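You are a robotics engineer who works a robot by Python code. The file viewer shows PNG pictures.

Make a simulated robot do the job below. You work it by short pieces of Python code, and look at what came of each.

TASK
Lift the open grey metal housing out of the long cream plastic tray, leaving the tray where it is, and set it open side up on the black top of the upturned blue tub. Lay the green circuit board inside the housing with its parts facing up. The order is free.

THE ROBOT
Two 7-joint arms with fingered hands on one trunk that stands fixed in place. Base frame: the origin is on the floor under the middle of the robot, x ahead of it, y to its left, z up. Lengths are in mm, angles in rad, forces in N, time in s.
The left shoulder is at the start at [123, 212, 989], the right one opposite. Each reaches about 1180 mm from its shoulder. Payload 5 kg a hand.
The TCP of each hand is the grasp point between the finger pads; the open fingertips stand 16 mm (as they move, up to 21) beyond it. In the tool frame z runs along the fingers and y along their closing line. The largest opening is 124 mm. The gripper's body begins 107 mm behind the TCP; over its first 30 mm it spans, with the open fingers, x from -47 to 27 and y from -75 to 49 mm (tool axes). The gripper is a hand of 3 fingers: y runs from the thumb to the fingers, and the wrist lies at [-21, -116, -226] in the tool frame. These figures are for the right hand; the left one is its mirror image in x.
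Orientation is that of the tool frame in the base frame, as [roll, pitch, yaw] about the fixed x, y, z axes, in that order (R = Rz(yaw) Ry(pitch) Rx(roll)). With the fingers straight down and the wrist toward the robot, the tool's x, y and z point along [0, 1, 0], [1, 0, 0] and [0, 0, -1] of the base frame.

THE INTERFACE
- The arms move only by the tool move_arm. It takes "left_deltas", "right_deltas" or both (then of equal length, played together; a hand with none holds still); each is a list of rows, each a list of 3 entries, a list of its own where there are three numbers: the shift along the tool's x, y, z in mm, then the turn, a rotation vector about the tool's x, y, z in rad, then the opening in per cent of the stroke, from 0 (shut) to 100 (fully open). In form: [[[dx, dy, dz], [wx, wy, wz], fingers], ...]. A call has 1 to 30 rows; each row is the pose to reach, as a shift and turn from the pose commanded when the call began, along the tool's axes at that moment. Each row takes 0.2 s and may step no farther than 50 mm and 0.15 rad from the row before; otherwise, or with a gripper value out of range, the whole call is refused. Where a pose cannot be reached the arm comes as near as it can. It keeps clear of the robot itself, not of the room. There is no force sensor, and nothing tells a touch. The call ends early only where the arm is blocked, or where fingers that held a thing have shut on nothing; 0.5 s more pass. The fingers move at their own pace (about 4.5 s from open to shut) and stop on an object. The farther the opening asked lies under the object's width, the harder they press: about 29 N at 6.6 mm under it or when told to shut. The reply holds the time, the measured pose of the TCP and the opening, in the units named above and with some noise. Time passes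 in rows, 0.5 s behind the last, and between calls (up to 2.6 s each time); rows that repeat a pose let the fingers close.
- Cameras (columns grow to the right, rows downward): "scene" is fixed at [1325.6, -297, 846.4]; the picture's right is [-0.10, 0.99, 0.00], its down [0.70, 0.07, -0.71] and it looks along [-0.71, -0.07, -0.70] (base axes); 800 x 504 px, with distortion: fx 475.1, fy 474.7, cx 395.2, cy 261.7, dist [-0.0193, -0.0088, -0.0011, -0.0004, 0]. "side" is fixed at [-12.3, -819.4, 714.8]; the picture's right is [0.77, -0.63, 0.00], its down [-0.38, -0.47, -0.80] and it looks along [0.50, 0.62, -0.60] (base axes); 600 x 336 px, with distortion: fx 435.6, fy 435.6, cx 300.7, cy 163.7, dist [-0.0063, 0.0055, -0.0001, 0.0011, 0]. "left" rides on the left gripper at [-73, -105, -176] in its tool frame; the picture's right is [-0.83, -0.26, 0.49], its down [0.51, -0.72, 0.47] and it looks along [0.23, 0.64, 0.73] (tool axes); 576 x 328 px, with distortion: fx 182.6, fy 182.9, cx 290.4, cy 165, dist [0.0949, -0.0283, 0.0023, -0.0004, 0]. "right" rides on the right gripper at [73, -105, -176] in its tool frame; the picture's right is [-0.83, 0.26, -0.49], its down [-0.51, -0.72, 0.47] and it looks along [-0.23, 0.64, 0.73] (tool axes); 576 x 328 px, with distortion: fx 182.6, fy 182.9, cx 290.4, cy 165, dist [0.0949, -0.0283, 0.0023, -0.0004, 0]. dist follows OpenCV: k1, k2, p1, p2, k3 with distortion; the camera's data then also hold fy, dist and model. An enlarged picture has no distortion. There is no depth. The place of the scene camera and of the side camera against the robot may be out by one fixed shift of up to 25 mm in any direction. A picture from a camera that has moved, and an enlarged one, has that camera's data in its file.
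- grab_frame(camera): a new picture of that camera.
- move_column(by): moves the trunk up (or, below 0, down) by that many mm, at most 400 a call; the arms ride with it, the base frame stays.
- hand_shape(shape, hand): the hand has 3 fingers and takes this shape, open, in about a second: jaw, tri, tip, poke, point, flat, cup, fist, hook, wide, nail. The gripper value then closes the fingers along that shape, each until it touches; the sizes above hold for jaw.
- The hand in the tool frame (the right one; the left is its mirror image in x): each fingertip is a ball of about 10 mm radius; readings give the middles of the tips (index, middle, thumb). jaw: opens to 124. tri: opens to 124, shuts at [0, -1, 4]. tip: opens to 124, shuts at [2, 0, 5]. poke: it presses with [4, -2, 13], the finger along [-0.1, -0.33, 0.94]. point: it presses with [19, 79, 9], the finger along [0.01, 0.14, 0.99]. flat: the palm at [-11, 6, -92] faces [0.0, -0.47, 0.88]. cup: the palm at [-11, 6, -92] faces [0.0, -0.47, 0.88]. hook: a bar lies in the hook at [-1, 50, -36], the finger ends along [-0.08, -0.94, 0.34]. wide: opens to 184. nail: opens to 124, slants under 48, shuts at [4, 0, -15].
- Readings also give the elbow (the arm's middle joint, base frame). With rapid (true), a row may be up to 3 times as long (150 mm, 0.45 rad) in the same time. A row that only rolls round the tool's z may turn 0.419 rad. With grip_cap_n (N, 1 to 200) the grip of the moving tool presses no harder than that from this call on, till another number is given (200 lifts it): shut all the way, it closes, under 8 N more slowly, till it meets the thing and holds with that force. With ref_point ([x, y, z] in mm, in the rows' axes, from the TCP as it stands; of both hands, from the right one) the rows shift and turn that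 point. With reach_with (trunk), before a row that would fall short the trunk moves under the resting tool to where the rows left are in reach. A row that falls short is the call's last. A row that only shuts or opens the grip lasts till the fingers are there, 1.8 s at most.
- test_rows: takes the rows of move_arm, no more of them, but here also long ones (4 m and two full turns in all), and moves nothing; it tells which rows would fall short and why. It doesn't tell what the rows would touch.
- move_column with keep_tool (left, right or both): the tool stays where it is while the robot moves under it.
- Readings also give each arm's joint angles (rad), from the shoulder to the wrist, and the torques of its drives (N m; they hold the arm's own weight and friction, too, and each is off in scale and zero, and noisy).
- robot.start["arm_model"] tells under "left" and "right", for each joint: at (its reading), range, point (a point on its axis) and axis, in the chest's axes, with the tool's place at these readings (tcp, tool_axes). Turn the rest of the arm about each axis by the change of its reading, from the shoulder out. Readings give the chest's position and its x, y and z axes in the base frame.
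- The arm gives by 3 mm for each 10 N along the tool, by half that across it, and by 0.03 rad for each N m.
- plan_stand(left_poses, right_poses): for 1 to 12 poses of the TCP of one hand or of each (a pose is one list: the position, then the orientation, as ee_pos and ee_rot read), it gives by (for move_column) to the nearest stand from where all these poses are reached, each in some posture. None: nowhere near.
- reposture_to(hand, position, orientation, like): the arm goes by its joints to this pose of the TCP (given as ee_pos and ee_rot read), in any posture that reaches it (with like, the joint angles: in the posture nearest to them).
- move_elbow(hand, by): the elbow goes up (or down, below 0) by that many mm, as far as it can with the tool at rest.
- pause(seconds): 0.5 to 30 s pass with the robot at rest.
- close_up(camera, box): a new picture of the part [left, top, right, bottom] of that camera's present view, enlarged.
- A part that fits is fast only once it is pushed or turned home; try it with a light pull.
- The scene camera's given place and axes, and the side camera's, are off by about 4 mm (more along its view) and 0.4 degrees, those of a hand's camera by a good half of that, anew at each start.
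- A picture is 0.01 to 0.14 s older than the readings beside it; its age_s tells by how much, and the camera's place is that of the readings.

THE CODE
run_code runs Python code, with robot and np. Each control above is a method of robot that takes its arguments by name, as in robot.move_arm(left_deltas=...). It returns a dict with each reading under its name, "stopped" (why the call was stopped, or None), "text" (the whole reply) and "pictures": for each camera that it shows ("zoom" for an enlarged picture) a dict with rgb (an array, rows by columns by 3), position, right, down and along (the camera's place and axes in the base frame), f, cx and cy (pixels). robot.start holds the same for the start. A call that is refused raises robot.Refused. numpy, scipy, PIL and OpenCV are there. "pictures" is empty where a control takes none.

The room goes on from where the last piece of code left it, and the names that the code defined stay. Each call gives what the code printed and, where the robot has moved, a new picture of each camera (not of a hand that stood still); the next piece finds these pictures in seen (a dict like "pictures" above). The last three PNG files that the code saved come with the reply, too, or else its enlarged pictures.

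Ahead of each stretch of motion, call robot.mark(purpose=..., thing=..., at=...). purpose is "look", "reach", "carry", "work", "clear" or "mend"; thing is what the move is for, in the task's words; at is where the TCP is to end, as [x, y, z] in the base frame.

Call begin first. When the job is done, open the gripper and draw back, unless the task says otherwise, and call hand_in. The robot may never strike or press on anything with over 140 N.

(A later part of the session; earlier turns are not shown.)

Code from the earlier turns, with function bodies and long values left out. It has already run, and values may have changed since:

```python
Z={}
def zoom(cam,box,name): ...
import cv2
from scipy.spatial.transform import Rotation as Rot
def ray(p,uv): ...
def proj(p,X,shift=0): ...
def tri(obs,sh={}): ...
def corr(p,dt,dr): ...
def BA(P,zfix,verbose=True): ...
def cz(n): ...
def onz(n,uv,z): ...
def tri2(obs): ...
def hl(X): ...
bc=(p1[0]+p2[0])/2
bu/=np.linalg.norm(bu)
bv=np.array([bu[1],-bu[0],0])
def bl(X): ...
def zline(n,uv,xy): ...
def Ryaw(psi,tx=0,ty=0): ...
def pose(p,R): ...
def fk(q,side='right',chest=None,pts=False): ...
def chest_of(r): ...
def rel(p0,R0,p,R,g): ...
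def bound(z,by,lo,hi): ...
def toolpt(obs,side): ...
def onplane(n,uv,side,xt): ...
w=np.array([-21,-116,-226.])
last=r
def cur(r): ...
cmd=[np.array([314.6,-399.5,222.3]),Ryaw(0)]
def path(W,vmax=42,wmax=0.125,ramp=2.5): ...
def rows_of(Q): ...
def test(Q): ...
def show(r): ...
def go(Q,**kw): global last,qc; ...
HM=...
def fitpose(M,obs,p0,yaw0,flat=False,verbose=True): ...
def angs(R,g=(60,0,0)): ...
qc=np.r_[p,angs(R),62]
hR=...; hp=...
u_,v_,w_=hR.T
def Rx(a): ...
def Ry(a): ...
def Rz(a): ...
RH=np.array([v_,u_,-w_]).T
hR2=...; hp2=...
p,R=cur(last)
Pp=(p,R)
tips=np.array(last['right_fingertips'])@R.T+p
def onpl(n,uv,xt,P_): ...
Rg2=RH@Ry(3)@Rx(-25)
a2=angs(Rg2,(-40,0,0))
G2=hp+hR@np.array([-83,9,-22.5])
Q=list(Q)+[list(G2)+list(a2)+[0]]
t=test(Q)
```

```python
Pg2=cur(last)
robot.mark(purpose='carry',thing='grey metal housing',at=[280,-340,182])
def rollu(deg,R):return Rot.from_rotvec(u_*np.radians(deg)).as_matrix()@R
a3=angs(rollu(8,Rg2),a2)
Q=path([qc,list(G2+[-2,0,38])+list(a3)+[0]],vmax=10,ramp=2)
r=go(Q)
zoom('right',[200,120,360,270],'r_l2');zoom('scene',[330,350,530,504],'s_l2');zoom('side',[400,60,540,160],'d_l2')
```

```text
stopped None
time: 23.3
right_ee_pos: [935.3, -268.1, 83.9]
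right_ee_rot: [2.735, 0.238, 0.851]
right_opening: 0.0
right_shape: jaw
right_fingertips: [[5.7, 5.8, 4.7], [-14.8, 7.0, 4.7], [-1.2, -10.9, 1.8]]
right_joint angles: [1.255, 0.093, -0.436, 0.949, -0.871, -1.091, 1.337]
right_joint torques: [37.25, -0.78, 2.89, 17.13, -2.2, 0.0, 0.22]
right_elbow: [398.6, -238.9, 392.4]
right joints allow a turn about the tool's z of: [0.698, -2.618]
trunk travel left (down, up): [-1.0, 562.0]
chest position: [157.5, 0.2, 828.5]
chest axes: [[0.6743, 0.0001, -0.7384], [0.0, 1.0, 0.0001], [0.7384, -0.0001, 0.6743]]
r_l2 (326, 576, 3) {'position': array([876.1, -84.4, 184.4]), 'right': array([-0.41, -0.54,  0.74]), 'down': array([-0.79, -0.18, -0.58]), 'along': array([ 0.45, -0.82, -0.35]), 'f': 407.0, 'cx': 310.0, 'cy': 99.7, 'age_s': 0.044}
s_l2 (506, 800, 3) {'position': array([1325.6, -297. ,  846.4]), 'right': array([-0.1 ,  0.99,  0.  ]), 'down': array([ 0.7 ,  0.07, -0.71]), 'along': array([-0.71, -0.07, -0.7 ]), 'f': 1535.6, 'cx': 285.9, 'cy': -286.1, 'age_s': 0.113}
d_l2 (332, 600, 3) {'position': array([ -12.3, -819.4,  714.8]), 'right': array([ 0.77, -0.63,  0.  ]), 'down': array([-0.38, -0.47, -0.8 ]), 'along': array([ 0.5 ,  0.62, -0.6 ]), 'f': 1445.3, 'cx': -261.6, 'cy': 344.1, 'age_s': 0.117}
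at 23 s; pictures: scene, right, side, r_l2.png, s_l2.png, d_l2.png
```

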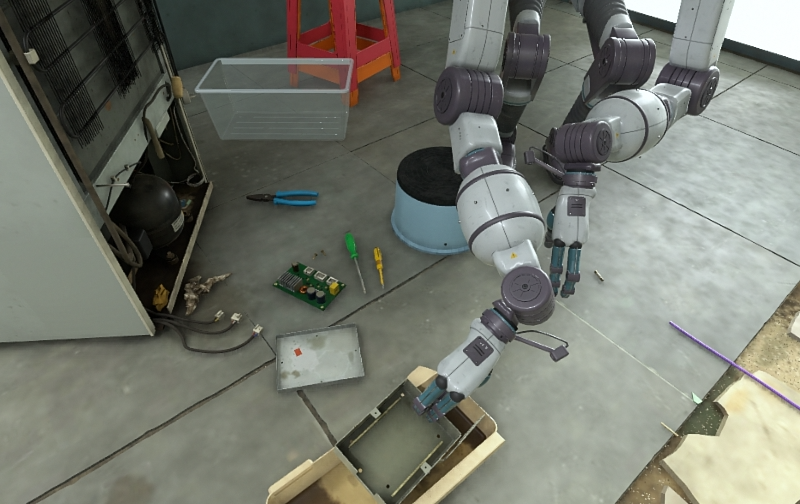

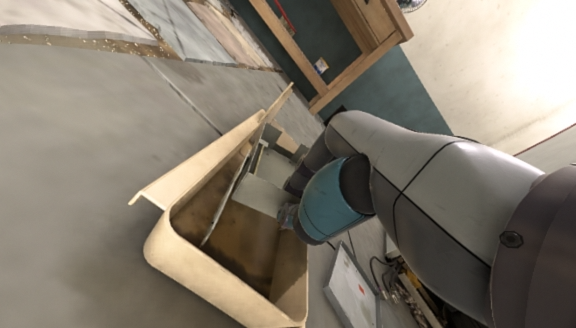

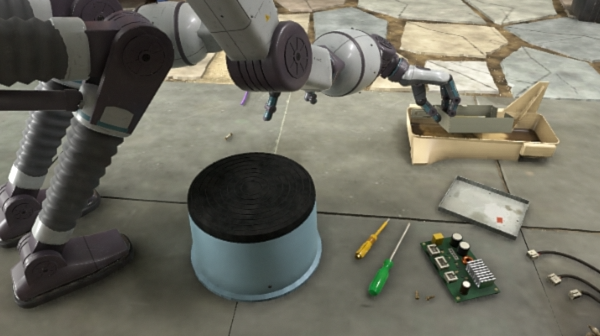

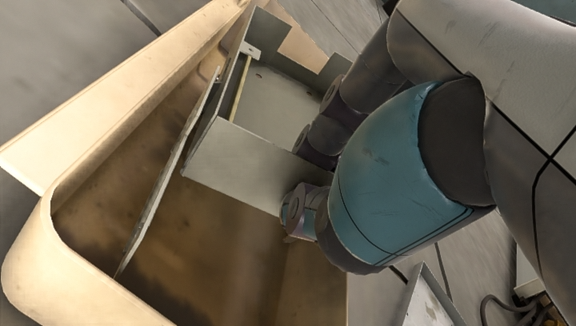

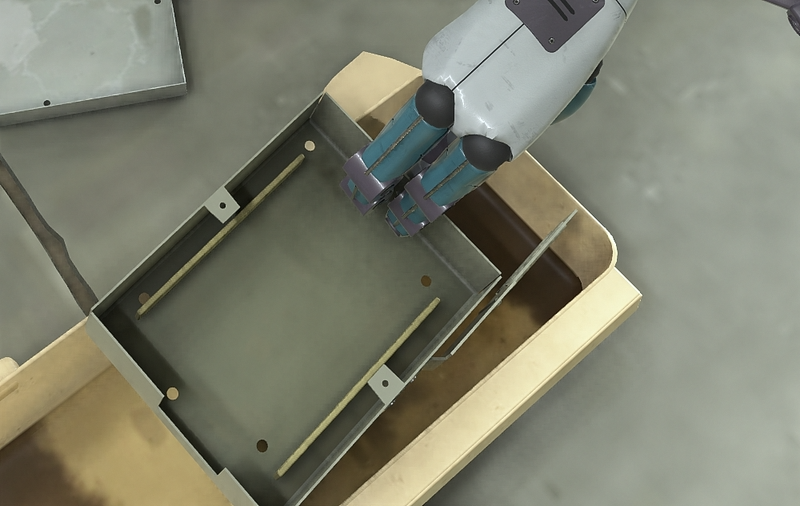

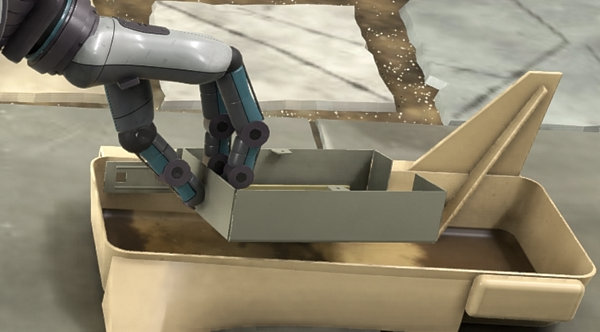

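```python
def inhand(hp,hR,P_,tips):
    p,R=P_;T=np.array(tips)@R.T+p
    print(' tips in object',((T-hp)@hR).ravel(),' tool angles in object',angs(hR.T@R,(0,-25,0)))
h0=fitpose(HM,dict(s_g2=dict(A=(338,120),B=(493,316),C=(100,326),tab1=(233.5,228.5),tab2=(377,416),brk=(566,251)),d_g2=dict(A=(226,204),B=(178,187),C=(436,207),D=(366,192),Ab=(220,257),Cb=(430,260))),[1000,-320,80],-45)
inhand(*h0,Pg2,[[5.5, 5.2, 3.5], [-17.5, 6.0, 4.1], [-0.9, -12.1, 2.6]])
h1=fitpose(HM,dict(s_l2=dict(A=(325,93),B=(501,274),C=(90,311),tab1=(222.5,205.5),tab2=(385,383.5),brk=(576,210)),d_l2=dict(A=(236,190),C=(446,192),D=(373,150),Ab=(229,241),Cb=(437,241))),[1000,-320,80],-45)
inhand(*h1,cur(last),last['right_fingertips'])
for k in ('Ab','Bb','Cb','Db'):print(k,h1[1]@HM[k]+h1[0])
```

```text
[ 998.16 -317.23   69.53] [-25.12   0.73 -40.5 ] res [0.65 0.82 1.72 0.2  0.85 1.06 1.61 0.22 1.99 2.35 2.01 0.86]
 tips in object [-71.86  13.96 -22.31 -71.29  -9.   -23.92 -88.15   8.23 -28.86]  tool angles in object [ -2.55 -23.8    3.79]
[ 996.37 -318.69   97.8 ] [-15.25   1.22 -38.08] res [1.25 0.96 0.98 0.35 0.07 0.58 0.7  0.25 1.28 1.51 1.19]
 tips in object [-71.44  11.5  -16.28 -71.54  -9.04 -16.39 -88.27   5.69 -20.52]  tool angles in object [ -4.08 -23.63   1.81]
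Ab [ 886.69 -324.68   77.82]
Bb [ 962.42 -226.88   44.11]
Cb [1016.06 -426.06   74.33]
Db [1091.79 -328.26   40.62]
at 23 s; pictures: none, as the robot has not moved
```

```python
g=robot.grab_frame(camera='right');print(g['text'])
zoom('right',[200,120,360,270],'r_l3');zoom('side',[420,80,480,135],'d_l3');zoom('left',[300,0,400,70],'l_l3')
print(np.abs(Z['r_l3']['rgb'].astype(int)-Z['r_l2']['rgb']).mean())
```

```text
taken
r_l3 (326, 576, 3) {'position': array([876.1, -84.4, 184.4]), 'right': array([-0.41, -0.54,  0.74]), 'down': array([-0.79, -0.18, -0.58]), 'along': array([ 0.45, -0.82, -0.35]), 'f': 407.0, 'cx': 310.0, 'cy': 99.7, 'age_s': 0.044}
d_l3 (332, 600, 3) {'position': array([ -12.3, -819.4,  714.8]), 'right': array([ 0.77, -0.63,  0.  ]), 'down': array([-0.38, -0.47, -0.8 ]), 'along': array([ 0.5 ,  0.62, -0.6 ]), 'f': 2631.9, 'cx': -601.9, 'cy': 505.4, 'age_s': 0.117}
l_l3 (326, 576, 3) {'position': array([ 495.2, -105.6,  305.6]), 'right': array([-0.26, -0.83, -0.49]), 'down': array([-0.72,  0.51, -0.47]), 'along': array([ 0.64,  0.23, -0.73]), 'f': 904.0, 'cx': 4.9, 'cy': 777.7, 'age_s': 0.022}
7.090659438195865
at 23 s; pictures: r_l3.png, d_l3.png, l_l3.png
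```

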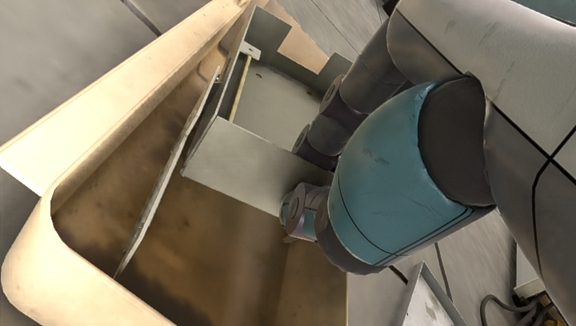

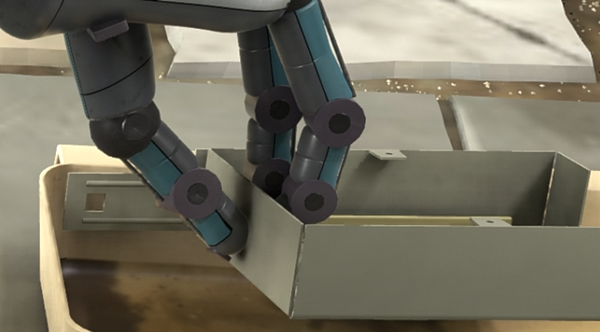

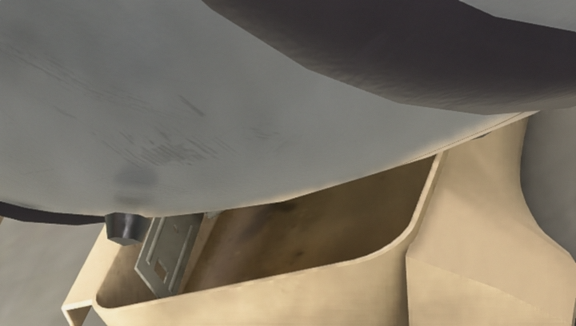

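```python
r=robot.pause(seconds=0.7);last=r;show(r)
zoom('right',[200,120,360,270],'r_l4');zoom('side',[420,80,480,135],'d_l4')
def track(n0,n1,pts,win=12,srch=25):
    a=cv2.cvtColor(Z[n0]['rgb'],cv2.COLOR_RGB2GRAY).astype(np.float32);b=cv2.cvtColor(Z[n1]['rgb'],cv2.COLOR_RGB2GRAY).astype(np.float32);out=[]
    for x,y in pts:
        t=cv2.getRectSubPix(a,(2*win+1,)*2,(float(x),float(y)));s=cv2.getRectSubPix(b,(2*(win+srch)+1,)*2,(float(x),float(y)))
        m=cv2.matchTemplate(s,t,cv2.TM_CCOEFF_NORMED);m=cv2.resize(m,None,fx=5,fy=5,interpolation=cv2.INTER_CUBIC)
        _,mv,_,l=cv2.minMaxLoc(m);out.append(((l[0]-2)/5-srch,(l[1]-2)/5-srch,mv))
    return np.array(out)
print(track('r_l3','r_l4',[(218,115),(181,174),(250,51)]));print(track('d_l3','d_l4',[(305,226),(292,318),(388,154),(556,152),(95,202)]))
```

```text
stopped None
time: 24.0
right_ee_pos: [935.2, -267.8, 84.2]
right_ee_rot: [2.728, 0.241, 0.847]
right_opening: 0.0
right_shape: jaw
right_fingertips: [[5.7, 5.8, 4.7], [-14.8, 7.0, 4.7], [-1.2, -10.9, 1.8]]
right_joint angles: [1.255, 0.093, -0.438, 0.949, -0.878, -1.093, 1.34]
right_joint torques: [37.43, -0.53, 2.9, 17.39, -2.15, 0.11, 0.24]
right_elbow: [398.6, -238.9, 392.4]
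trunk travel left (down, up): [-1.0, 562.0]
chest position: [157.5, 0.2, 828.5]
chest axes: [[0.6743, 0.0001, -0.7384], [0.0, 1.0, 0.0001], [0.7384, -0.0001, 0.6743]]
r_l4 (326, 576, 3) {'position': array([876.2, -83.2, 183.5]), 'right': array([-0.41, -0.53,  0.74]), 'down': array([-0.79, -0.18, -0.58]), 'along': array([ 0.45, -0.82, -0.35]), 'f': 407.0, 'cx': 310.0, 'cy': 99.7, 'age_s': 0.042}
d_l4 (332, 600, 3) {'position': array([ -12.3, -819.4,  714.8]), 'right': array([ 0.77, -0.63,  0.  ]), 'down': array([-0.38, -0.47, -0.8 ]), 'along': array([ 0.5 ,  0.62, -0.6 ]), 'f': 2631.9, 'cx': -601.9, 'cy': 505.4, 'age_s': 0.081}
[[ 0.2 -0.4  1. ]
 [ 0.2 -0.4  1. ]
 [ 0.   0.4  1. ]]
[[-0.2  -2.    0.99]
 [ 0.6  -1.6   0.98]
 [ 0.8  -2.6   0.99]
 [ 1.2  -3.8   0.98]
 [ 0.6  -0.8   0.92]]
at 24 s; pictures: scene, side, r_l4.png, d_l4.png
```

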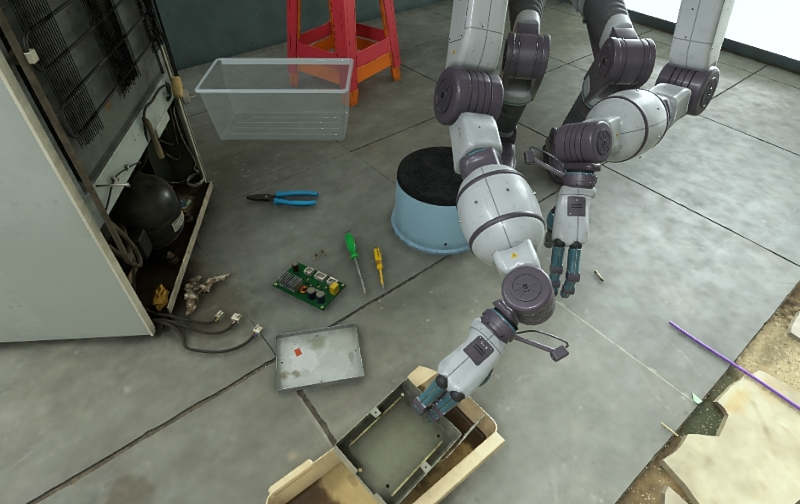

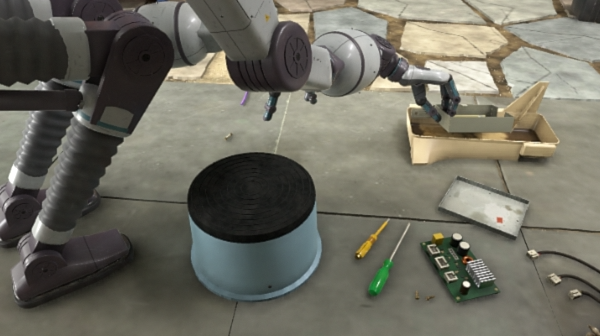

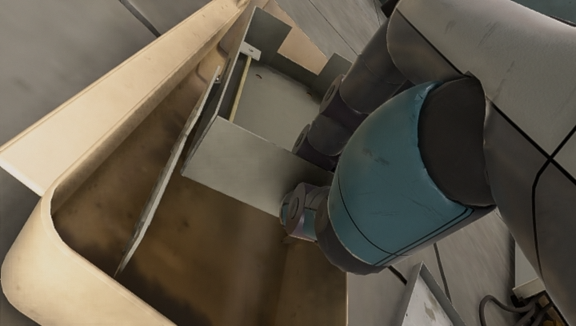

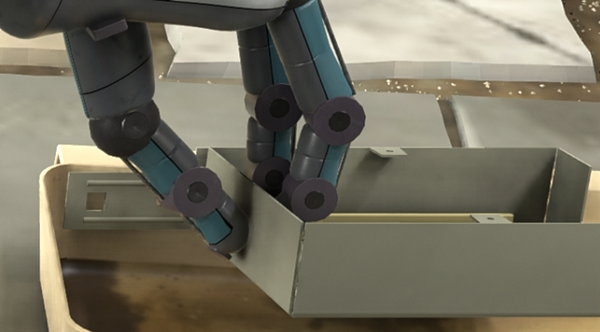

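```python
p,R=cur(last)
Rin=h1[1].T@cmd[1]   # tool in housing frame (commanded)
aL=angs(Rz(-38)@Rin,(-40,-24,0));print(aL)
Q=path([qc,[922,-275,135]+list(aL)+[0]],vmax=12,wmax=.06,ramp=3.5)
r=go(Q)
zoom('right',[200,120,360,270],'r_l5');zoom('scene',[320,340,520,504],'s_l5');zoom('side',[400,50,540,150],'d_l5')
print(track('r_l4','r_l5',[(218,115),(181,174),(250,51)]))
```

```text
[-42.5  -24.     1.76]
stopped None
time: 26.0
right_ee_pos: [922.6, -276.6, 137.5]
right_ee_rot: [2.72, -0.027, 0.84]
right_opening: 0.0
right_shape: jaw
right_fingertips: [[6.9, 5.9, 4.1], [-14.8, 7.0, 4.7], [0.2, -11.2, 1.1]]
right_joint angles: [1.138, 0.215, -0.442, 1.262, -0.733, -1.073, 1.438]
right_joint torques: [33.73, 2.68, 5.03, 18.18, -2.19, 0.61, 0.21]
right_elbow: [345.1, -299.6, 376.7]
right joints allow a turn about the tool's z of: [2.269, -1.745]
trunk travel left (down, up): [-1.0, 562.0]
chest position: [157.4, 0.2, 828.5]
chest axes: [[0.6744, 0.0, -0.7384], [0.0, 1.0, 0.0001], [0.7384, -0.0001, 0.6744]]
r_l5 (326, 576, 3) {'position': array([ 844.4, -112.6,  255.6]), 'right': array([-0.54, -0.65,  0.53]), 'down': array([-0.67, -0.05, -0.74]), 'along': array([ 0.51, -0.76, -0.41]), 'f': 407.0, 'cx': 310.0, 'cy': 99.7, 'age_s': 0.036}
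s_l5 (506, 800, 3) {'position': array([1325.6, -297. ,  846.4]), 'right': array([-0.1 ,  0.99,  0.  ]), 'down': array([ 0.7 ,  0.07, -0.71]), 'along': array([-0.71, -0.07, -0.7 ]), 'f': 1443.6, 'cx': 323.4, 'cy': -238.4, 'age_s': 0.072}
d_l5 (332, 600, 3) {'position': array([ -12.3, -819.4,  714.8]), 'right': array([ 0.77, -0.63,  0.  ]), 'down': array([-0.38, -0.47, -0.8 ]), 'along': array([ 0.5 ,  0.62, -0.6 ]), 'f': 1445.3, 'cx': -261.6, 'cy': 377.2, 'age_s': 0.076}
[[ 0.   -1.4   0.94]
 [-6.8   8.6   0.9 ]
 [ 2.8   1.6   0.93]]
at 26 s; pictures: scene, right, side, r_l5.png, s_l5.png, d_l5.png
```

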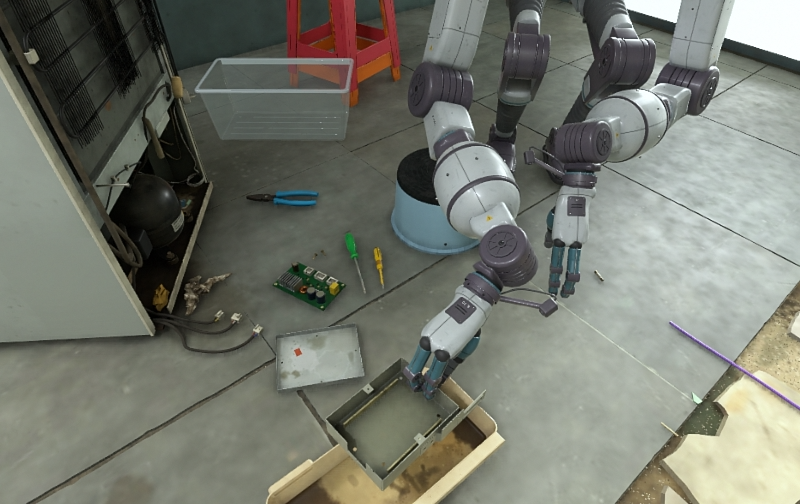

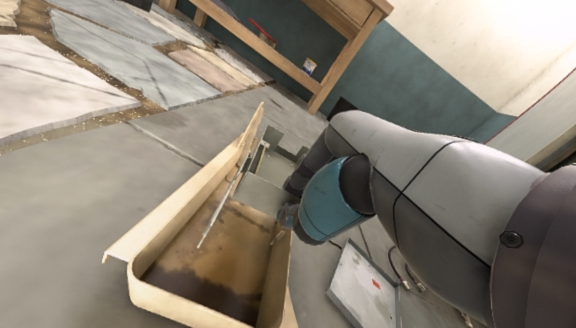

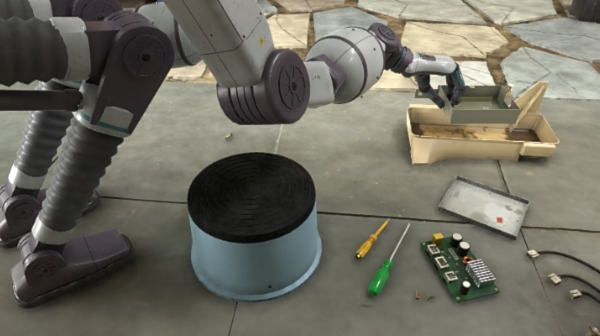

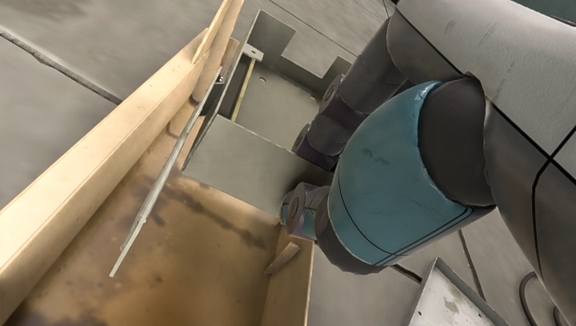

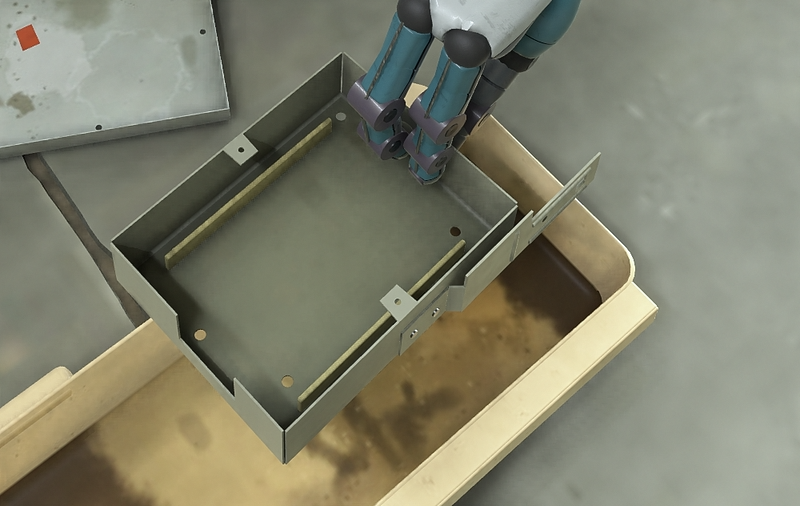

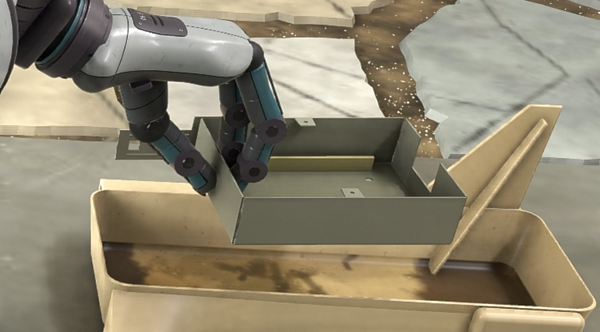

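```python
h2=fitpose(HM,dict(s_l5=dict(A=(343,52),B=(518,203),C=(110,242),D=(285,429),tab1=(241,149.5),tab2=(398,301.5),brk=(600,153),Db=(285,463)),d_l5=dict(A=(244,197),B=(199,117),C=(467,196),D=(406,118),Ab=(235,243),Cb=(454,243),tab1=(353,192),tab2=(306,121.5))),[1000,-320,150],-40)
inhand(*h2,cur(last),last['right_fingertips'])
print('right knee (start)',tri2(dict(s_0=(527,32),d_0=(113,46))),'ankle',tri2(dict(s_0=(503,132),d_0=(47,235))))
p,R=cur(last);Rin=h2[1].T@cmd[1];pin=h2[1].T@(p-h2[0]);print(pin,angs(Rin,(0,-24,0)))
tubc=np.array([316.6,-271.8,163.3])
for psu in (0,15,25,40):
    Rh=Rz(psu);pt=tubc+[0,0,40]+Rh@pin;aT=angs(Rh@Rin,(psu,-24,0));Rt=Rh@Rin
    print(psu,pt,aT,'wrist',pt+Rt@w,'cam',pt+Rt@[73,-105,-176])
    test([[700,-380,225,aT[0]*.4+qc[3]*.6,aT[1],aT[2],0],list(pt+[0,0,30])+list(aT)+[0],list(pt)+list(aT)+[0]])
```

```text
[ 979.26 -332.18  152.58] [ -0.4   -0.62 -39.91] res [0.62 1.27 0.65 1.9  0.25 0.23 1.36 0.56 0.5  2.47 0.42 1.79 1.96 2.97 0.91 0.96]
 tips in object [-72.    13.08 -15.35 -71.5   -8.64 -16.19 -89.09   7.1  -19.65]  tool angles in object [ -2.82 -23.51   2.1 ]
right knee (start) (array([ 176.59, -114.92,  442.74]), array([13.7, 13.7])) ankle (array([-14.75, -93.09, 103.63]), array([7.24, 7.24]))
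[-79.28   6.38 -14.18] [ -2.75 -23.37   2.17]
0 [ 237.32 -265.42  189.12] [ -2.75 -23.37   2.17] wrist [  40.39 -285.54  349.7 ] cam [  73.46 -191.19  311.47]
3 every row is in reach
right fingertips at the last pose, as now bent (base frame): [[245.0, -260.0, 188.0], [245.0, -282.0, 188.0], [228.0, -266.0, 184.0]]
15 [ 238.37 -286.16  189.12] [ 12.25 -23.37   2.17] wrist [  53.36 -356.56  349.7 ] cam [  60.88 -256.87  311.47]
3 every row is in reach
right fingertips at the last pose, as now bent (base frame): [[244.0, -279.0, 188.0], [250.0, -300.0, 188.0], [229.0, -289.0, 184.0]]
25 [ 242.05 -299.52  189.12] [ 22.25 -23.37   2.17] wrist [  72.07 -400.99  349.7 ] cam [  62.17 -301.5   311.47]
3 every row is in reach
right fingertips at the last pose, as now bent (base frame): [[246.0, -291.0, 188.0], [256.0, -311.0, 188.0], [234.0, -304.0, 184.0]]
40 [ 251.77 -317.87  189.12] [ 37.25 -23.37   2.17] wrist [ 113.84 -459.87  349.7 ] cam [  78.53 -366.34  311.47]
3 every row is in reach
right fingertips at the last pose, as now bent (base frame): [[253.0, -309.0, 188.0], [268.0, -325.0, 188.0], [244.0, -324.0, 184.0]]
at 26 s; pictures: scene, side
```

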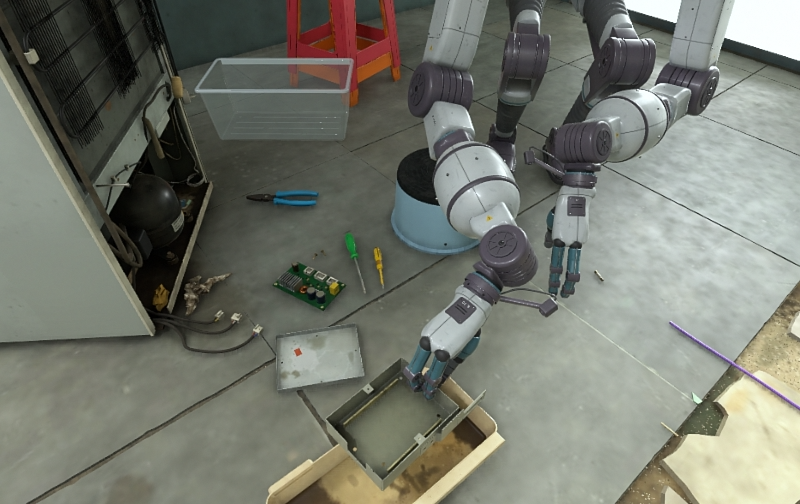

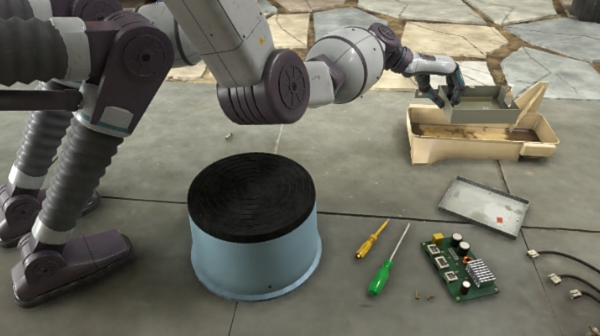

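```python
for k,uv in dict(stool1=(398,80),stool2=(355,106),stool3=(293,85),box1=(345,140),box2=(220,140)).items():print(k,onz('s_0',uv,0))
print('stool top of picture',zline('s_0',(345,0),onz('s_0',(355,106),0)+[-60,0,0]),'box top',zline('s_0',(349,91),onz('s_0',(345,140),0)))
psu=25;Rh=Rz(psu);pt=tubc+[0,0,40]+Rh@pin;aT=angs(Rh@Rin,(psu,-24,0))
def mix(f):return list(aT*f+qc[3:6]*(1-f))
Q4=path([qc,[800,-345,175]+mix(.35)+[0],[600,-385,218]+mix(.72)+[0],[400,-345,226]+mix(.93)+[0],list(pt+[0,0,22])+mix(1)+[0]],vmax=31,wmax=.07,ramp=6)
print(len(Q4))
for q in Q4[::2]:
    R=Ryaw(*q[3:6]);print(q[:4],'wrist',q[:3]+R@w,'cam',q[:3]+R@[73,-105,-176],'brk',q[:3]+R@Rin.T@(np.array(HM['brk'])-pin))
t=test(Q4)
zoom('scene',[180,0,430,150],'s_stool')
```

```text
stool1 [-576.37 -478.36    0.  ]
stool2 [-329.12 -617.05    0.  ]
stool3 [-484.63 -897.65    0.  ]
box1 [ -79.64 -610.13    0.  ]
box2 [  -36.07 -1034.71     0.  ]
stool top of picture [-384.48 -640.04  351.41] box top [ -84.69 -585.7   172.24]
31
[ 920.62 -276.18  135.57  -42.17] wrist [ 755.42 -164.25  294.17] cam [ 841.17 -113.08  255.63] brk [ 911.21 -184.44  134.09]
[ 909.18 -285.56  140.14  -39.57] wrist [ 739.08 -181.34  298.82] cam [ 822.41 -126.3   260.3 ] brk [ 895.6  -194.34  138.71]
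[ 884.28 -303.65  149.29  -34.36] wrist [ 705.47 -215.49  308.13] cam [ 783.43 -153.06  269.64] brk [ 862.46 -214.04  147.96]
[ 843.65 -327.15  162.5   -26.88] wrist [ 654.99 -263.29  321.57] cam [ 724.1  -191.17  283.11] brk [ 810.31 -241.15  161.3 ]
[ 794.9  -346.65  176.38  -19.07] wrist [ 599.46 -309.28  335.7 ] cam [ 658.06 -228.37  297.27] brk [ 750.16 -266.    175.32]
[ 739.73 -363.08  191.46  -11.35] wrist [ 541.22 -352.53  351.01] cam [ 588.34 -264.42  312.62] brk [ 684.53 -289.18  190.54]
[ 682.38 -376.36  205.46   -4.28] wrist [ 484.27 -390.5   365.23] cam [ 520.13 -297.22  326.87] brk [ 618.49 -309.83  204.66]
[ 623.31 -384.19  215.75    1.98] wrist [ 428.11 -420.01  375.71] cam [ 453.51 -323.35  337.38] brk [ 552.53 -325.05  215.07]
[ 563.09 -382.7   220.37    7.24] wrist [ 372.17 -436.39  380.49] cam [ 388.52 -337.79  342.19] brk [ 487.16 -330.32  219.78]
[ 503.68 -371.76  223.51   11.82] wrist [ 317.8  -440.61  383.77] cam [ 326.18 -341.01  345.49] brk [ 423.8  -325.63  223.01]
[ 445.12 -356.62  225.49   15.56] wrist [ 264.25 -437.48  385.86] cam [ 266.08 -337.53  347.6 ] brk [ 362.4  -315.8   225.05]
[ 386.47 -341.71  225.86   18.24] wrist [ 209.68 -431.01  386.31] cam [ 206.79 -331.08  348.06] brk [ 301.92 -304.83  225.47]
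[ 328.11 -326.09  222.36   20.33] wrist [ 154.77 -421.8   382.87] cam [ 148.22 -322.04  344.64] brk [ 242.28 -292.32  222.  ]
[ 280.1  -311.72  216.73   21.63] wrist [ 109.02 -411.33  377.29] cam [ 100.2  -311.75  339.05] brk [ 193.53 -279.9   216.4 ]
[ 251.54 -302.62  212.59   22.13] wrist [  81.35 -403.75  373.16] cam [  71.65 -304.24  334.93] brk [ 164.69 -271.57  212.26]
[ 242.05 -299.52  211.12   22.25] wrist [  72.07 -400.99  371.7 ] cam [  62.17 -301.5   333.47] brk [ 155.14 -268.64  210.8 ]
Traceback (most recent call last):
  File "code37", line 10, in <module>
    t=test(Q4)
  File "code16", line 21, in test
    t=robot.test_rows(right_deltas=rows_of(Q));print(len(Q),t['text']);return t
Refused: the rows must be a list of 1 to 30 entries
at 26 s; pictures: none, as the robot has not moved
```

```python
Q4=path([qc,[800,-340,175]+mix(.35)+[0],[600,-365,216]+mix(.72)+[0],[400,-335,224]+mix(.93)+[0],list(pt+[0,0,22])+mix(1)+[0]],vmax=31.5,wmax=.07,ramp=6)
t=test(Q4)
if 'every row' in t['text']:
    robot.mark(purpose='carry',thing='grey metal housing',at=[float(a) for a in pt])
    r=go(Q4)
    zoom('right',[200,120,360,270],'r_t');zoom('side',[160,110,360,260],'d_t');zoom('scene',[380,115,513,215],'s_t')
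```

```text
30 every row is in reach
right fingertips at the last pose, as now bent (base frame): [[246.0, -291.0, 210.0], [256.0, -311.0, 210.0], [234.0, -304.0, 206.0]]
stopped None
time: 32.4
right_ee_pos: [241.5, -300.6, 212.5]
right_ee_rot: [2.73, -0.032, 1.978]
right_opening: 0.0
right_shape: jaw
right_fingertips: [[7.7, 4.5, 5.1], [-15.2, 6.3, 4.7], [0.6, -11.0, 2.7]]
right_joint angles: [-0.497, 0.353, 0.264, 2.176, -0.84, 0.389, 1.072]
right_joint torques: [-21.23, 3.11, 4.62, 14.14, 1.06, 1.4, 0.24]
right_elbow: [-251.8, -387.1, 671.1]
right joints allow a turn about the tool's z of: [1.222, -3.316]
trunk travel left (down, up): [-1.0, 562.0]
chest position: [157.1, 0.3, 828.7]
chest axes: [[0.6746, 0.0, -0.7382], [0.0, 1.0, 0.0], [0.7382, 0.0, 0.6746]]
r_t (326, 576, 3) {'position': array([  62.2, -302.9,  333.3]), 'right': array([ 0.38, -0.76,  0.53]), 'down': array([-0.24, -0.63, -0.74]), 'along': array([ 0.9 ,  0.15, -0.42]), 'f': 407.0, 'cx': 310.0, 'cy': 99.7, 'age_s': 0.036}
d_t (332, 600, 3) {'position': array([ -12.3, -819.4,  714.8]), 'right': array([ 0.77, -0.63,  0.  ]), 'down': array([-0.38, -0.47, -0.8 ]), 'along': array([ 0.5 ,  0.62, -0.6 ]), 'f': 962.7, 'cx': 390.2, 'cy': 118.7, 'age_s': 0.076}
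s_t (506, 800, 3) {'position': array([1325.6, -297. ,  846.4]), 'right': array([-0.1 ,  0.99,  0.  ]), 'down': array([ 0.7 ,  0.07, -0.71]), 'along': array([-0.71, -0.07, -0.7 ]), 'f': 2392.1, 'cx': 140.6, 'cy': 740.8, 'age_s': 0.072}
at 32 s; pictures: scene, right, side, r_t.png, d_t.png, s_t.png
```

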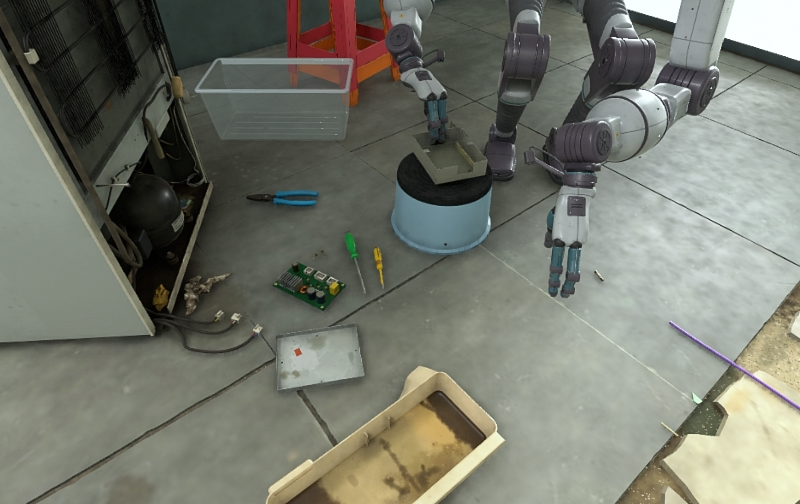

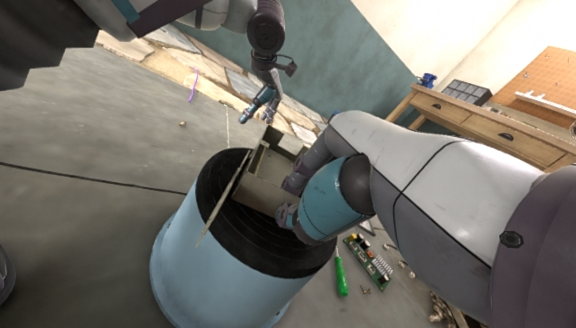

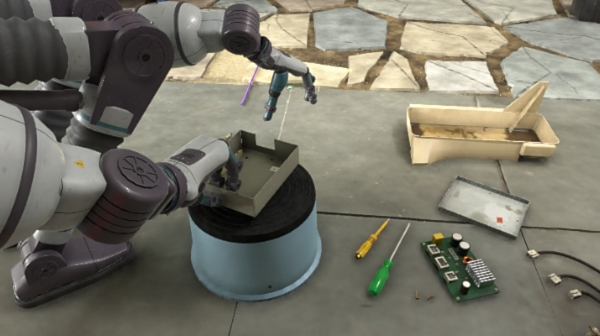

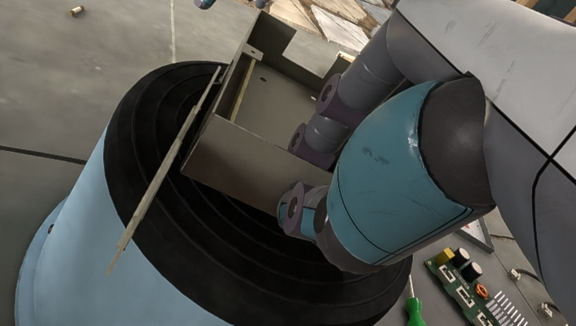

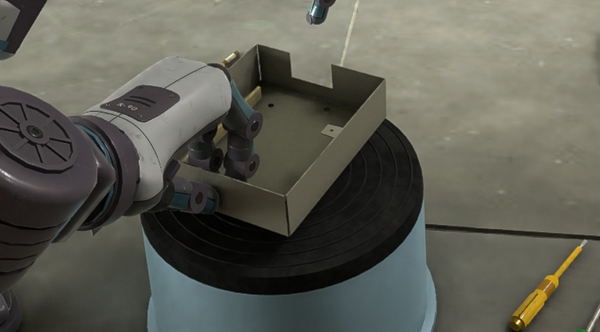

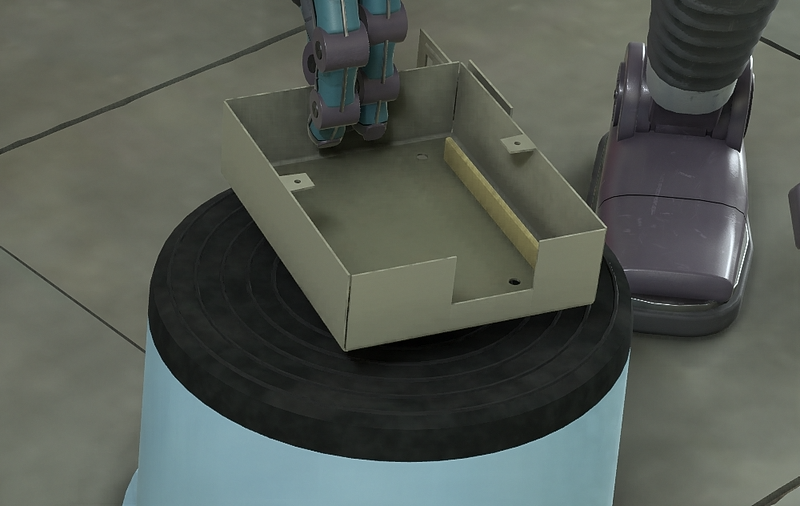

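```python
h3=fitpose(HM,dict(s_t=dict(A=(224,100),B=(459,62),C=(350,276),D=(606,227),tab1=(297.5,181.5),tab2=(516.5,143.5),Cb=(346,350),Db=(594,302),n1=(456,257),n2=(540,240)),d_t=dict(A=(286,196),C=(385,79),D=(257,44),Ab=(289,236),tab1=(332,130.5),n1=(289,52),n2=(331,64))),[316,-272,225],25)
inhand(*h3,cur(last),last['right_fingertips'])
for k in ('Ab','Bb','Cb','Db'):print(k,h3[1]@HM[k]+h3[0])
for k,uv in dict(B=(213,114),Bb=(180,173),tab2=(253,52),D=(262,11)).items():print(k,uv,proj(cz('r_t'),h3[0]+h3[1]@HM[k]))
```

```text
[ 312.53 -268.3   227.92] [-0.55 -0.11 25.  ] res [ 1.32  0.23  1.24  1.12  0.92  0.54  0.97  1.22  1.36  0.77  1.17  1.25  1.34  0.98  0.84 43.82 44.  ]
 tips in object [-71.67   8.51 -17.83 -70.85 -14.44 -17.69 -87.04   2.03 -22.09]  tool angles in object [ -2.7  -23.44   2.59]
Ab [ 265.34 -361.44  188.38]
Bb [ 211.18 -245.25  187.15]
Cb [ 414.35 -291.97  188.69]
Db [ 360.18 -175.78  187.46]
B (213, 114) [[210.64 109.58]]
Bb (180, 173) [[176.99 168.02]]
tab2 (253, 52) [[250.2   48.53]]
D (262, 11) [[258.48   6.24]]
at 32 s; pictures: none, as the robot has not moved
```

```python
print(tri2(dict(s_tub=(399,143),d_tub=(293,93))))
tgt=qc.copy();tgt[:3]+=[3.5,-3,-25]
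Q=list(path([qc,tgt],vmax=8,ramp=2.5))
o=tgt.copy();o[6]=17
r=go(Q+[tgt,o])
zoom('right',[200,120,360,270],'r_t2');zoom('side',[160,110,360,260],'d_t2');zoom('scene',[380,115,513,215],'s_t2')
```

```text
(array([ 316.68, -271.69,  163.87]), array([0.08, 0.08]))
stopped None
time: 35.4
right_ee_pos: [248.1, -303.7, 188.6]
right_ee_rot: [2.728, -0.036, 1.98]
right_opening: 25.4
right_shape: jaw
right_fingertips: [[9.1, 19.8, 5.1], [-15.9, 20.2, 4.2], [0.1, -21.6, 3.2]]
right_joint angles: [-0.443, 0.347, 0.248, 2.121, -0.848, 0.408, 1.072]
right_joint torques: [-24.77, 3.46, 4.47, 8.37, 0.04, 0.22, -0.02]
right_elbow: [-247.3, -384.2, 649.5]
right joints allow a turn about the tool's z of: [1.222, -3.316]
trunk travel left (down, up): [-1.0, 562.0]
chest position: [157.1, 0.5, 828.1]
chest axes: [[0.6749, -0.0001, -0.7379], [0.0, 1.0, -0.0002], [0.7379, 0.0001, 0.6749]]
r_t2 (326, 576, 3) {'position': array([  66.1, -307.1,  309.9]), 'right': array([ 0.37, -0.76,  0.53]), 'down': array([-0.24, -0.63, -0.74]), 'along': array([ 0.9 ,  0.15, -0.42]), 'f': 407.0, 'cx': 310.0, 'cy': 99.7, 'age_s': 0.028}
d_t2 (332, 600, 3) {'position': array([ -12.3, -819.4,  714.8]), 'right': array([ 0.77, -0.63,  0.  ]), 'down': array([-0.38, -0.47, -0.8 ]), 'along': array([ 0.5 ,  0.62, -0.6 ]), 'f': 962.7, 'cx': 390.2, 'cy': 118.7, 'age_s': 0.068}
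s_t2 (506, 800, 3) {'position': array([1325.6, -297. ,  846.4]), 'right': array([-0.1 ,  0.99,  0.  ]), 'down': array([ 0.7 ,  0.07, -0.71]), 'along': array([-0.71, -0.07, -0.7 ]), 'f': 2392.1, 'cx': 140.6, 'cy': 740.8, 'age_s': 0.064}
at 35 s; pictures: scene, right, side, r_t2.png, d_t2.png, s_t2.png
```

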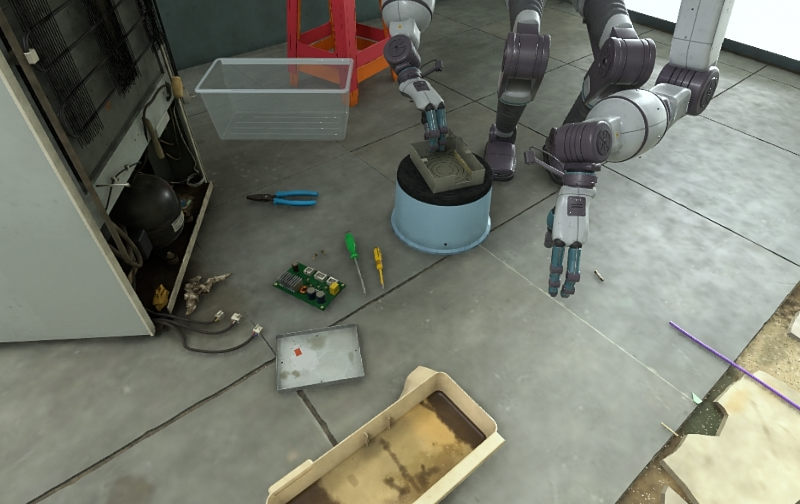

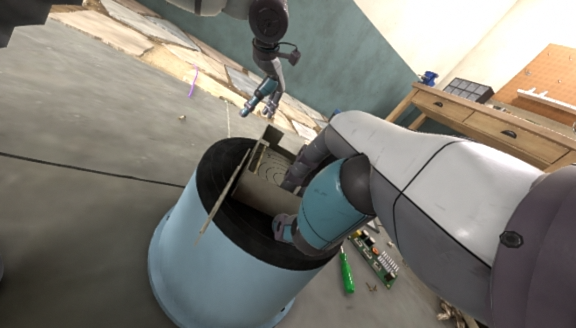

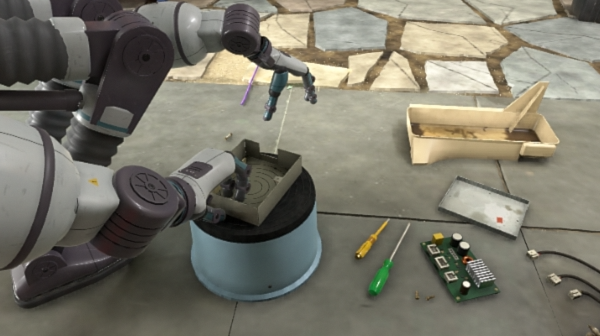

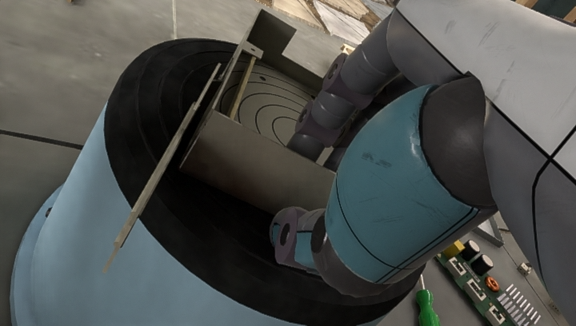

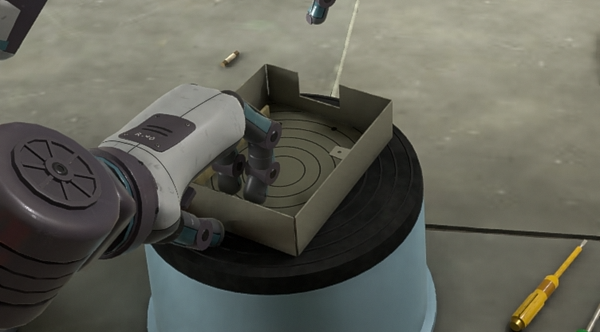

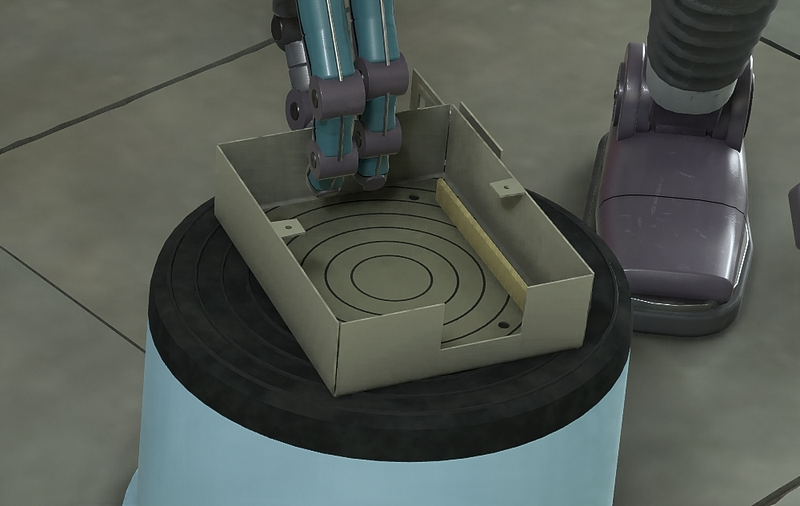

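```python
for k,uv in dict(f1=(154,335),f2=(170,312),f3=(212,195)).items():print(k,onz('s_0',uv,0))
HM['n1b']=(82.2,-12.9,-24)
h4=fitpose(HM,dict(s_t2=dict(A=(217,144),B=(450,105),C=(340,323),D=(594,273),tab1=(288.5,227.5),tab2=(506,187),Cb=(336,396),Db=(582,346),n1=(444,304),n2=(527,286),n1b=(441,349)),d_t2=dict(A=(295,218),C=(392,100),D=(266,64),Ab=(297,256),tab1=(340,152),n2=(298,72),n1=(339,85))),[316,-272,204],25)
inhand(*h4,cur(last),last['right_fingertips'])
psiB=np.degrees(np.arctan2(-bv[1],-bv[0]));TX=6
Rb=Ryaw(psiB,TX);mid=bc-32.5*bu+22.3*bv;mid[2]=21.7
GB=mid-Rb@[0,-.6,4.4];print(psiB,GB)
up=qc.copy();up[:3]+=[2,0,42];up[6]=22
Q5=path([qc,up,[330,-380,262,55,-15,1,33],[530,-560,170,125,2,0,33],list(GB+[0,0,50])+[psiB,TX,0,33]],vmax=40,wmax=.125,ramp=3)
for q in Q5:print(q)
t=test(list(Q5)+[list(GB)+[psiB,TX,0,33]])
t=test([Q5[5],Q5[10],Q5[15],Q5[-1],[560,-560,200,150,TX,0,33],[300,-300,260,115,TX,0,33],[300,-300,188,115,TX,0,33]])
```

```text
f1 [ 773.22 -878.42    0.  ]
f2 [ 707.31 -871.78   -0.  ]
f3 [ 268.9  -943.41    0.  ]
[ 317.51 -271.16  205.76] [-0.06 -0.01 24.75] res [1.97 0.42 1.21 1.13 1.03 0.72 0.99 1.42 0.95 1.13 3.38 1.12 1.14 1.67 0.83 0.81 1.14 0.55]
 tips in object [-56.29   8.03 -13.53 -56.85 -16.98 -13.48 -95.14   0.48 -28.75]  tool angles in object [ -2.24 -23.67   2.32]
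154.66249794108825 [ 602.22 -611.91   26.01]
[ 245.6  -302.52  192.48   22.25  -23.37    2.17   17.7 ]
[ 246.18 -302.52  211.55   22.25  -23.37    2.17   19.77]
[ 254.2  -307.23  239.38   24.27  -22.85    2.09   24.93]
[ 271.04 -322.9   250.09   30.98  -21.12    1.82   28.28]
[ 287.18 -338.63  255.81   37.68  -19.4     1.56   30.37]
[ 303.32 -354.44  259.47   44.37  -17.69    1.31   31.86]
[ 319.8  -370.4   261.58   51.05  -15.99    1.1    32.8 ]
[ 337.27 -386.73  261.8    57.71  -14.32    0.94   33.  ]
[ 355.6  -403.81  259.66   64.36  -12.6     0.8    33.  ]
[ 374.48 -421.5   255.37   70.99  -10.84    0.66   33.  ]
[ 393.77 -439.58  249.18   77.61   -9.06    0.53   33.  ]
[ 413.33 -457.82  241.3    84.22   -7.29    0.41   33.  ]
[ 433.   -476.02  231.98   90.84   -5.55    0.3    33.  ]
[ 452.64 -493.94  221.44   97.47   -3.87    0.2    33.  ]
[ 472.1  -511.36  209.89  104.12   -2.26    0.12   33.  ]
[ 491.24 -528.06  197.58  110.78   -0.75    0.06   33.  ]
[ 509.89 -543.81  184.73  117.48    0.63    0.02   33.  ]
[ 527.9  -558.36  171.58  124.2     1.86    0.     33.  ]
[ 545.22 -571.7   156.25  130.94    2.95    0.     33.  ]
[ 562.   -584.14  136.39  137.7     3.94    0.     33.  ]
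[ 578.34 -595.78  113.38  144.48    4.84    0.     33.  ]
[ 591.69 -604.92   92.81  150.13    5.51    0.     33.  ]
[ 599.6  -610.19   80.21  153.53    5.88    0.     33.  ]
[ 602.22 -611.91   76.01  154.66    6.      0.     33.  ]
25 every row is in reach
right fingertips at the last pose, as now bent (base frame): [[581.0, -613.0, 20.0], [592.0, -590.0, 21.0], [623.0, -622.0, 27.0]]
7 every row is in reach
right fingertips at the last pose, as now bent (base frame): [[284.0, -287.0, 182.0], [306.0, -276.0, 183.0], [310.0, -321.0, 189.0]]
at 35 s; pictures: scene, side
```

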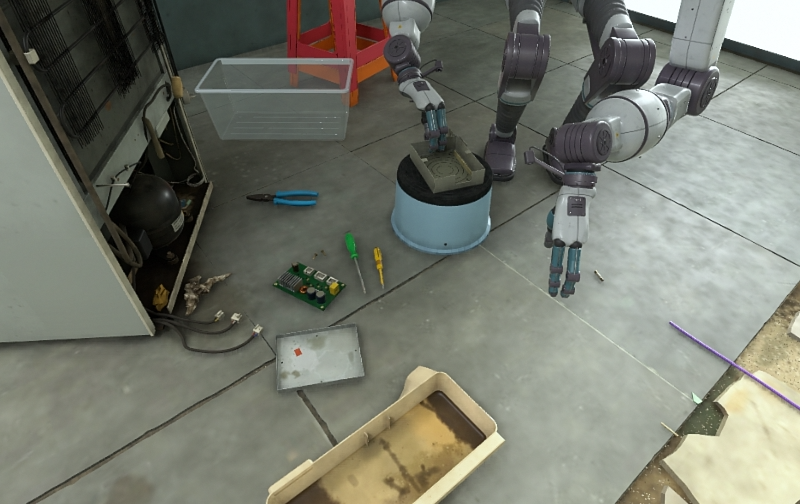

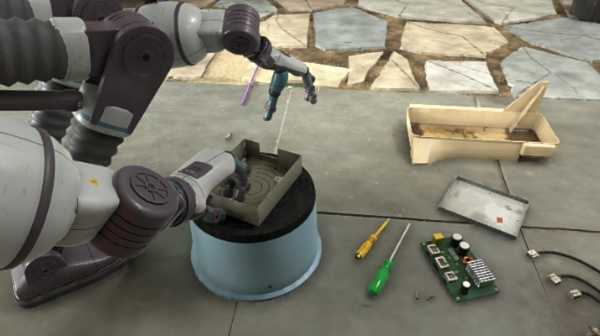

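```python
up=qc.copy();up[:3]+=[-2,-1,52];up[6]=24
Q5=path([qc,up,[330,-380,262,55,-15,1,33],[530,-560,170,125,2,0,33],list(GB+[0,0,42])+[psiB,TX,0,33]],vmax=40,wmax=.125,ramp=3)
robot.mark(purpose='reach',thing='green circuit board',at=[float(a) for a in GB])
r=go(Q5)
zoom('right',[180,110,380,300],'r_b');zoom('side',[400,190,530,310],'d_b');zoom('scene',[245,225,378,320],'s_b')
```

```text
stopped None
time: 40.5
right_ee_pos: [602.3, -612.6, 69.5]
right_ee_rot: [-3.041, 0.002, -2.01]
right_opening: 40.7
right_shape: jaw
right_fingertips: [[8.4, 30.5, 5.9], [-16.0, 30.1, 4.9], [0.1, -31.3, 2.7]]
right_joint angles: [-1.052, 2.288, 0.588, 1.0, -0.663, 1.025, 0.12]
right_joint torques: [32.54, -10.78, 3.72, -4.62, -0.04, 1.14, 0.07]
right_elbow: [476.7, -558.0, 685.6]
right joints allow a turn about the tool's z of: [3.142, -2.443]
trunk travel left (down, up): [-1.0, 562.0]
chest position: [158.0, 0.4, 828.2]
chest axes: [[0.6748, 0.0, -0.738], [0.0, 1.0, 0.0], [0.738, 0.0, 0.6748]]
r_b (326, 576, 3) {'position': array([ 649. , -715.9,  254.7]), 'right': array([0.07, 0.88, 0.46]), 'down': array([ 0.91,  0.14, -0.39]), 'along': array([-0.41,  0.45, -0.79]), 'f': 324.9, 'cx': 305.1, 'cy': 96.9, 'age_s': 0.031}
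d_b (332, 600, 3) {'position': array([ -12.3, -819.4,  714.8]), 'right': array([ 0.77, -0.63,  0.  ]), 'down': array([-0.38, -0.47, -0.8 ]), 'along': array([ 0.5 ,  0.62, -0.6 ]), 'f': 1203.7, 'cx': -154.0, 'cy': -72.8, 'age_s': 0.07}
s_b (506, 800, 3) {'position': array([1325.6, -297. ,  846.4]), 'right': array([-0.1 ,  0.99,  0.  ]), 'down': array([ 0.7 ,  0.07, -0.71]), 'along': array([-0.71, -0.07, -0.7 ]), 'f': 2519.2, 'cx': 844.5, 'cy': 194.9, 'age_s': 0.067}
at 41 s; pictures: scene, right, side, r_b.png, d_b.png, s_b.png
```

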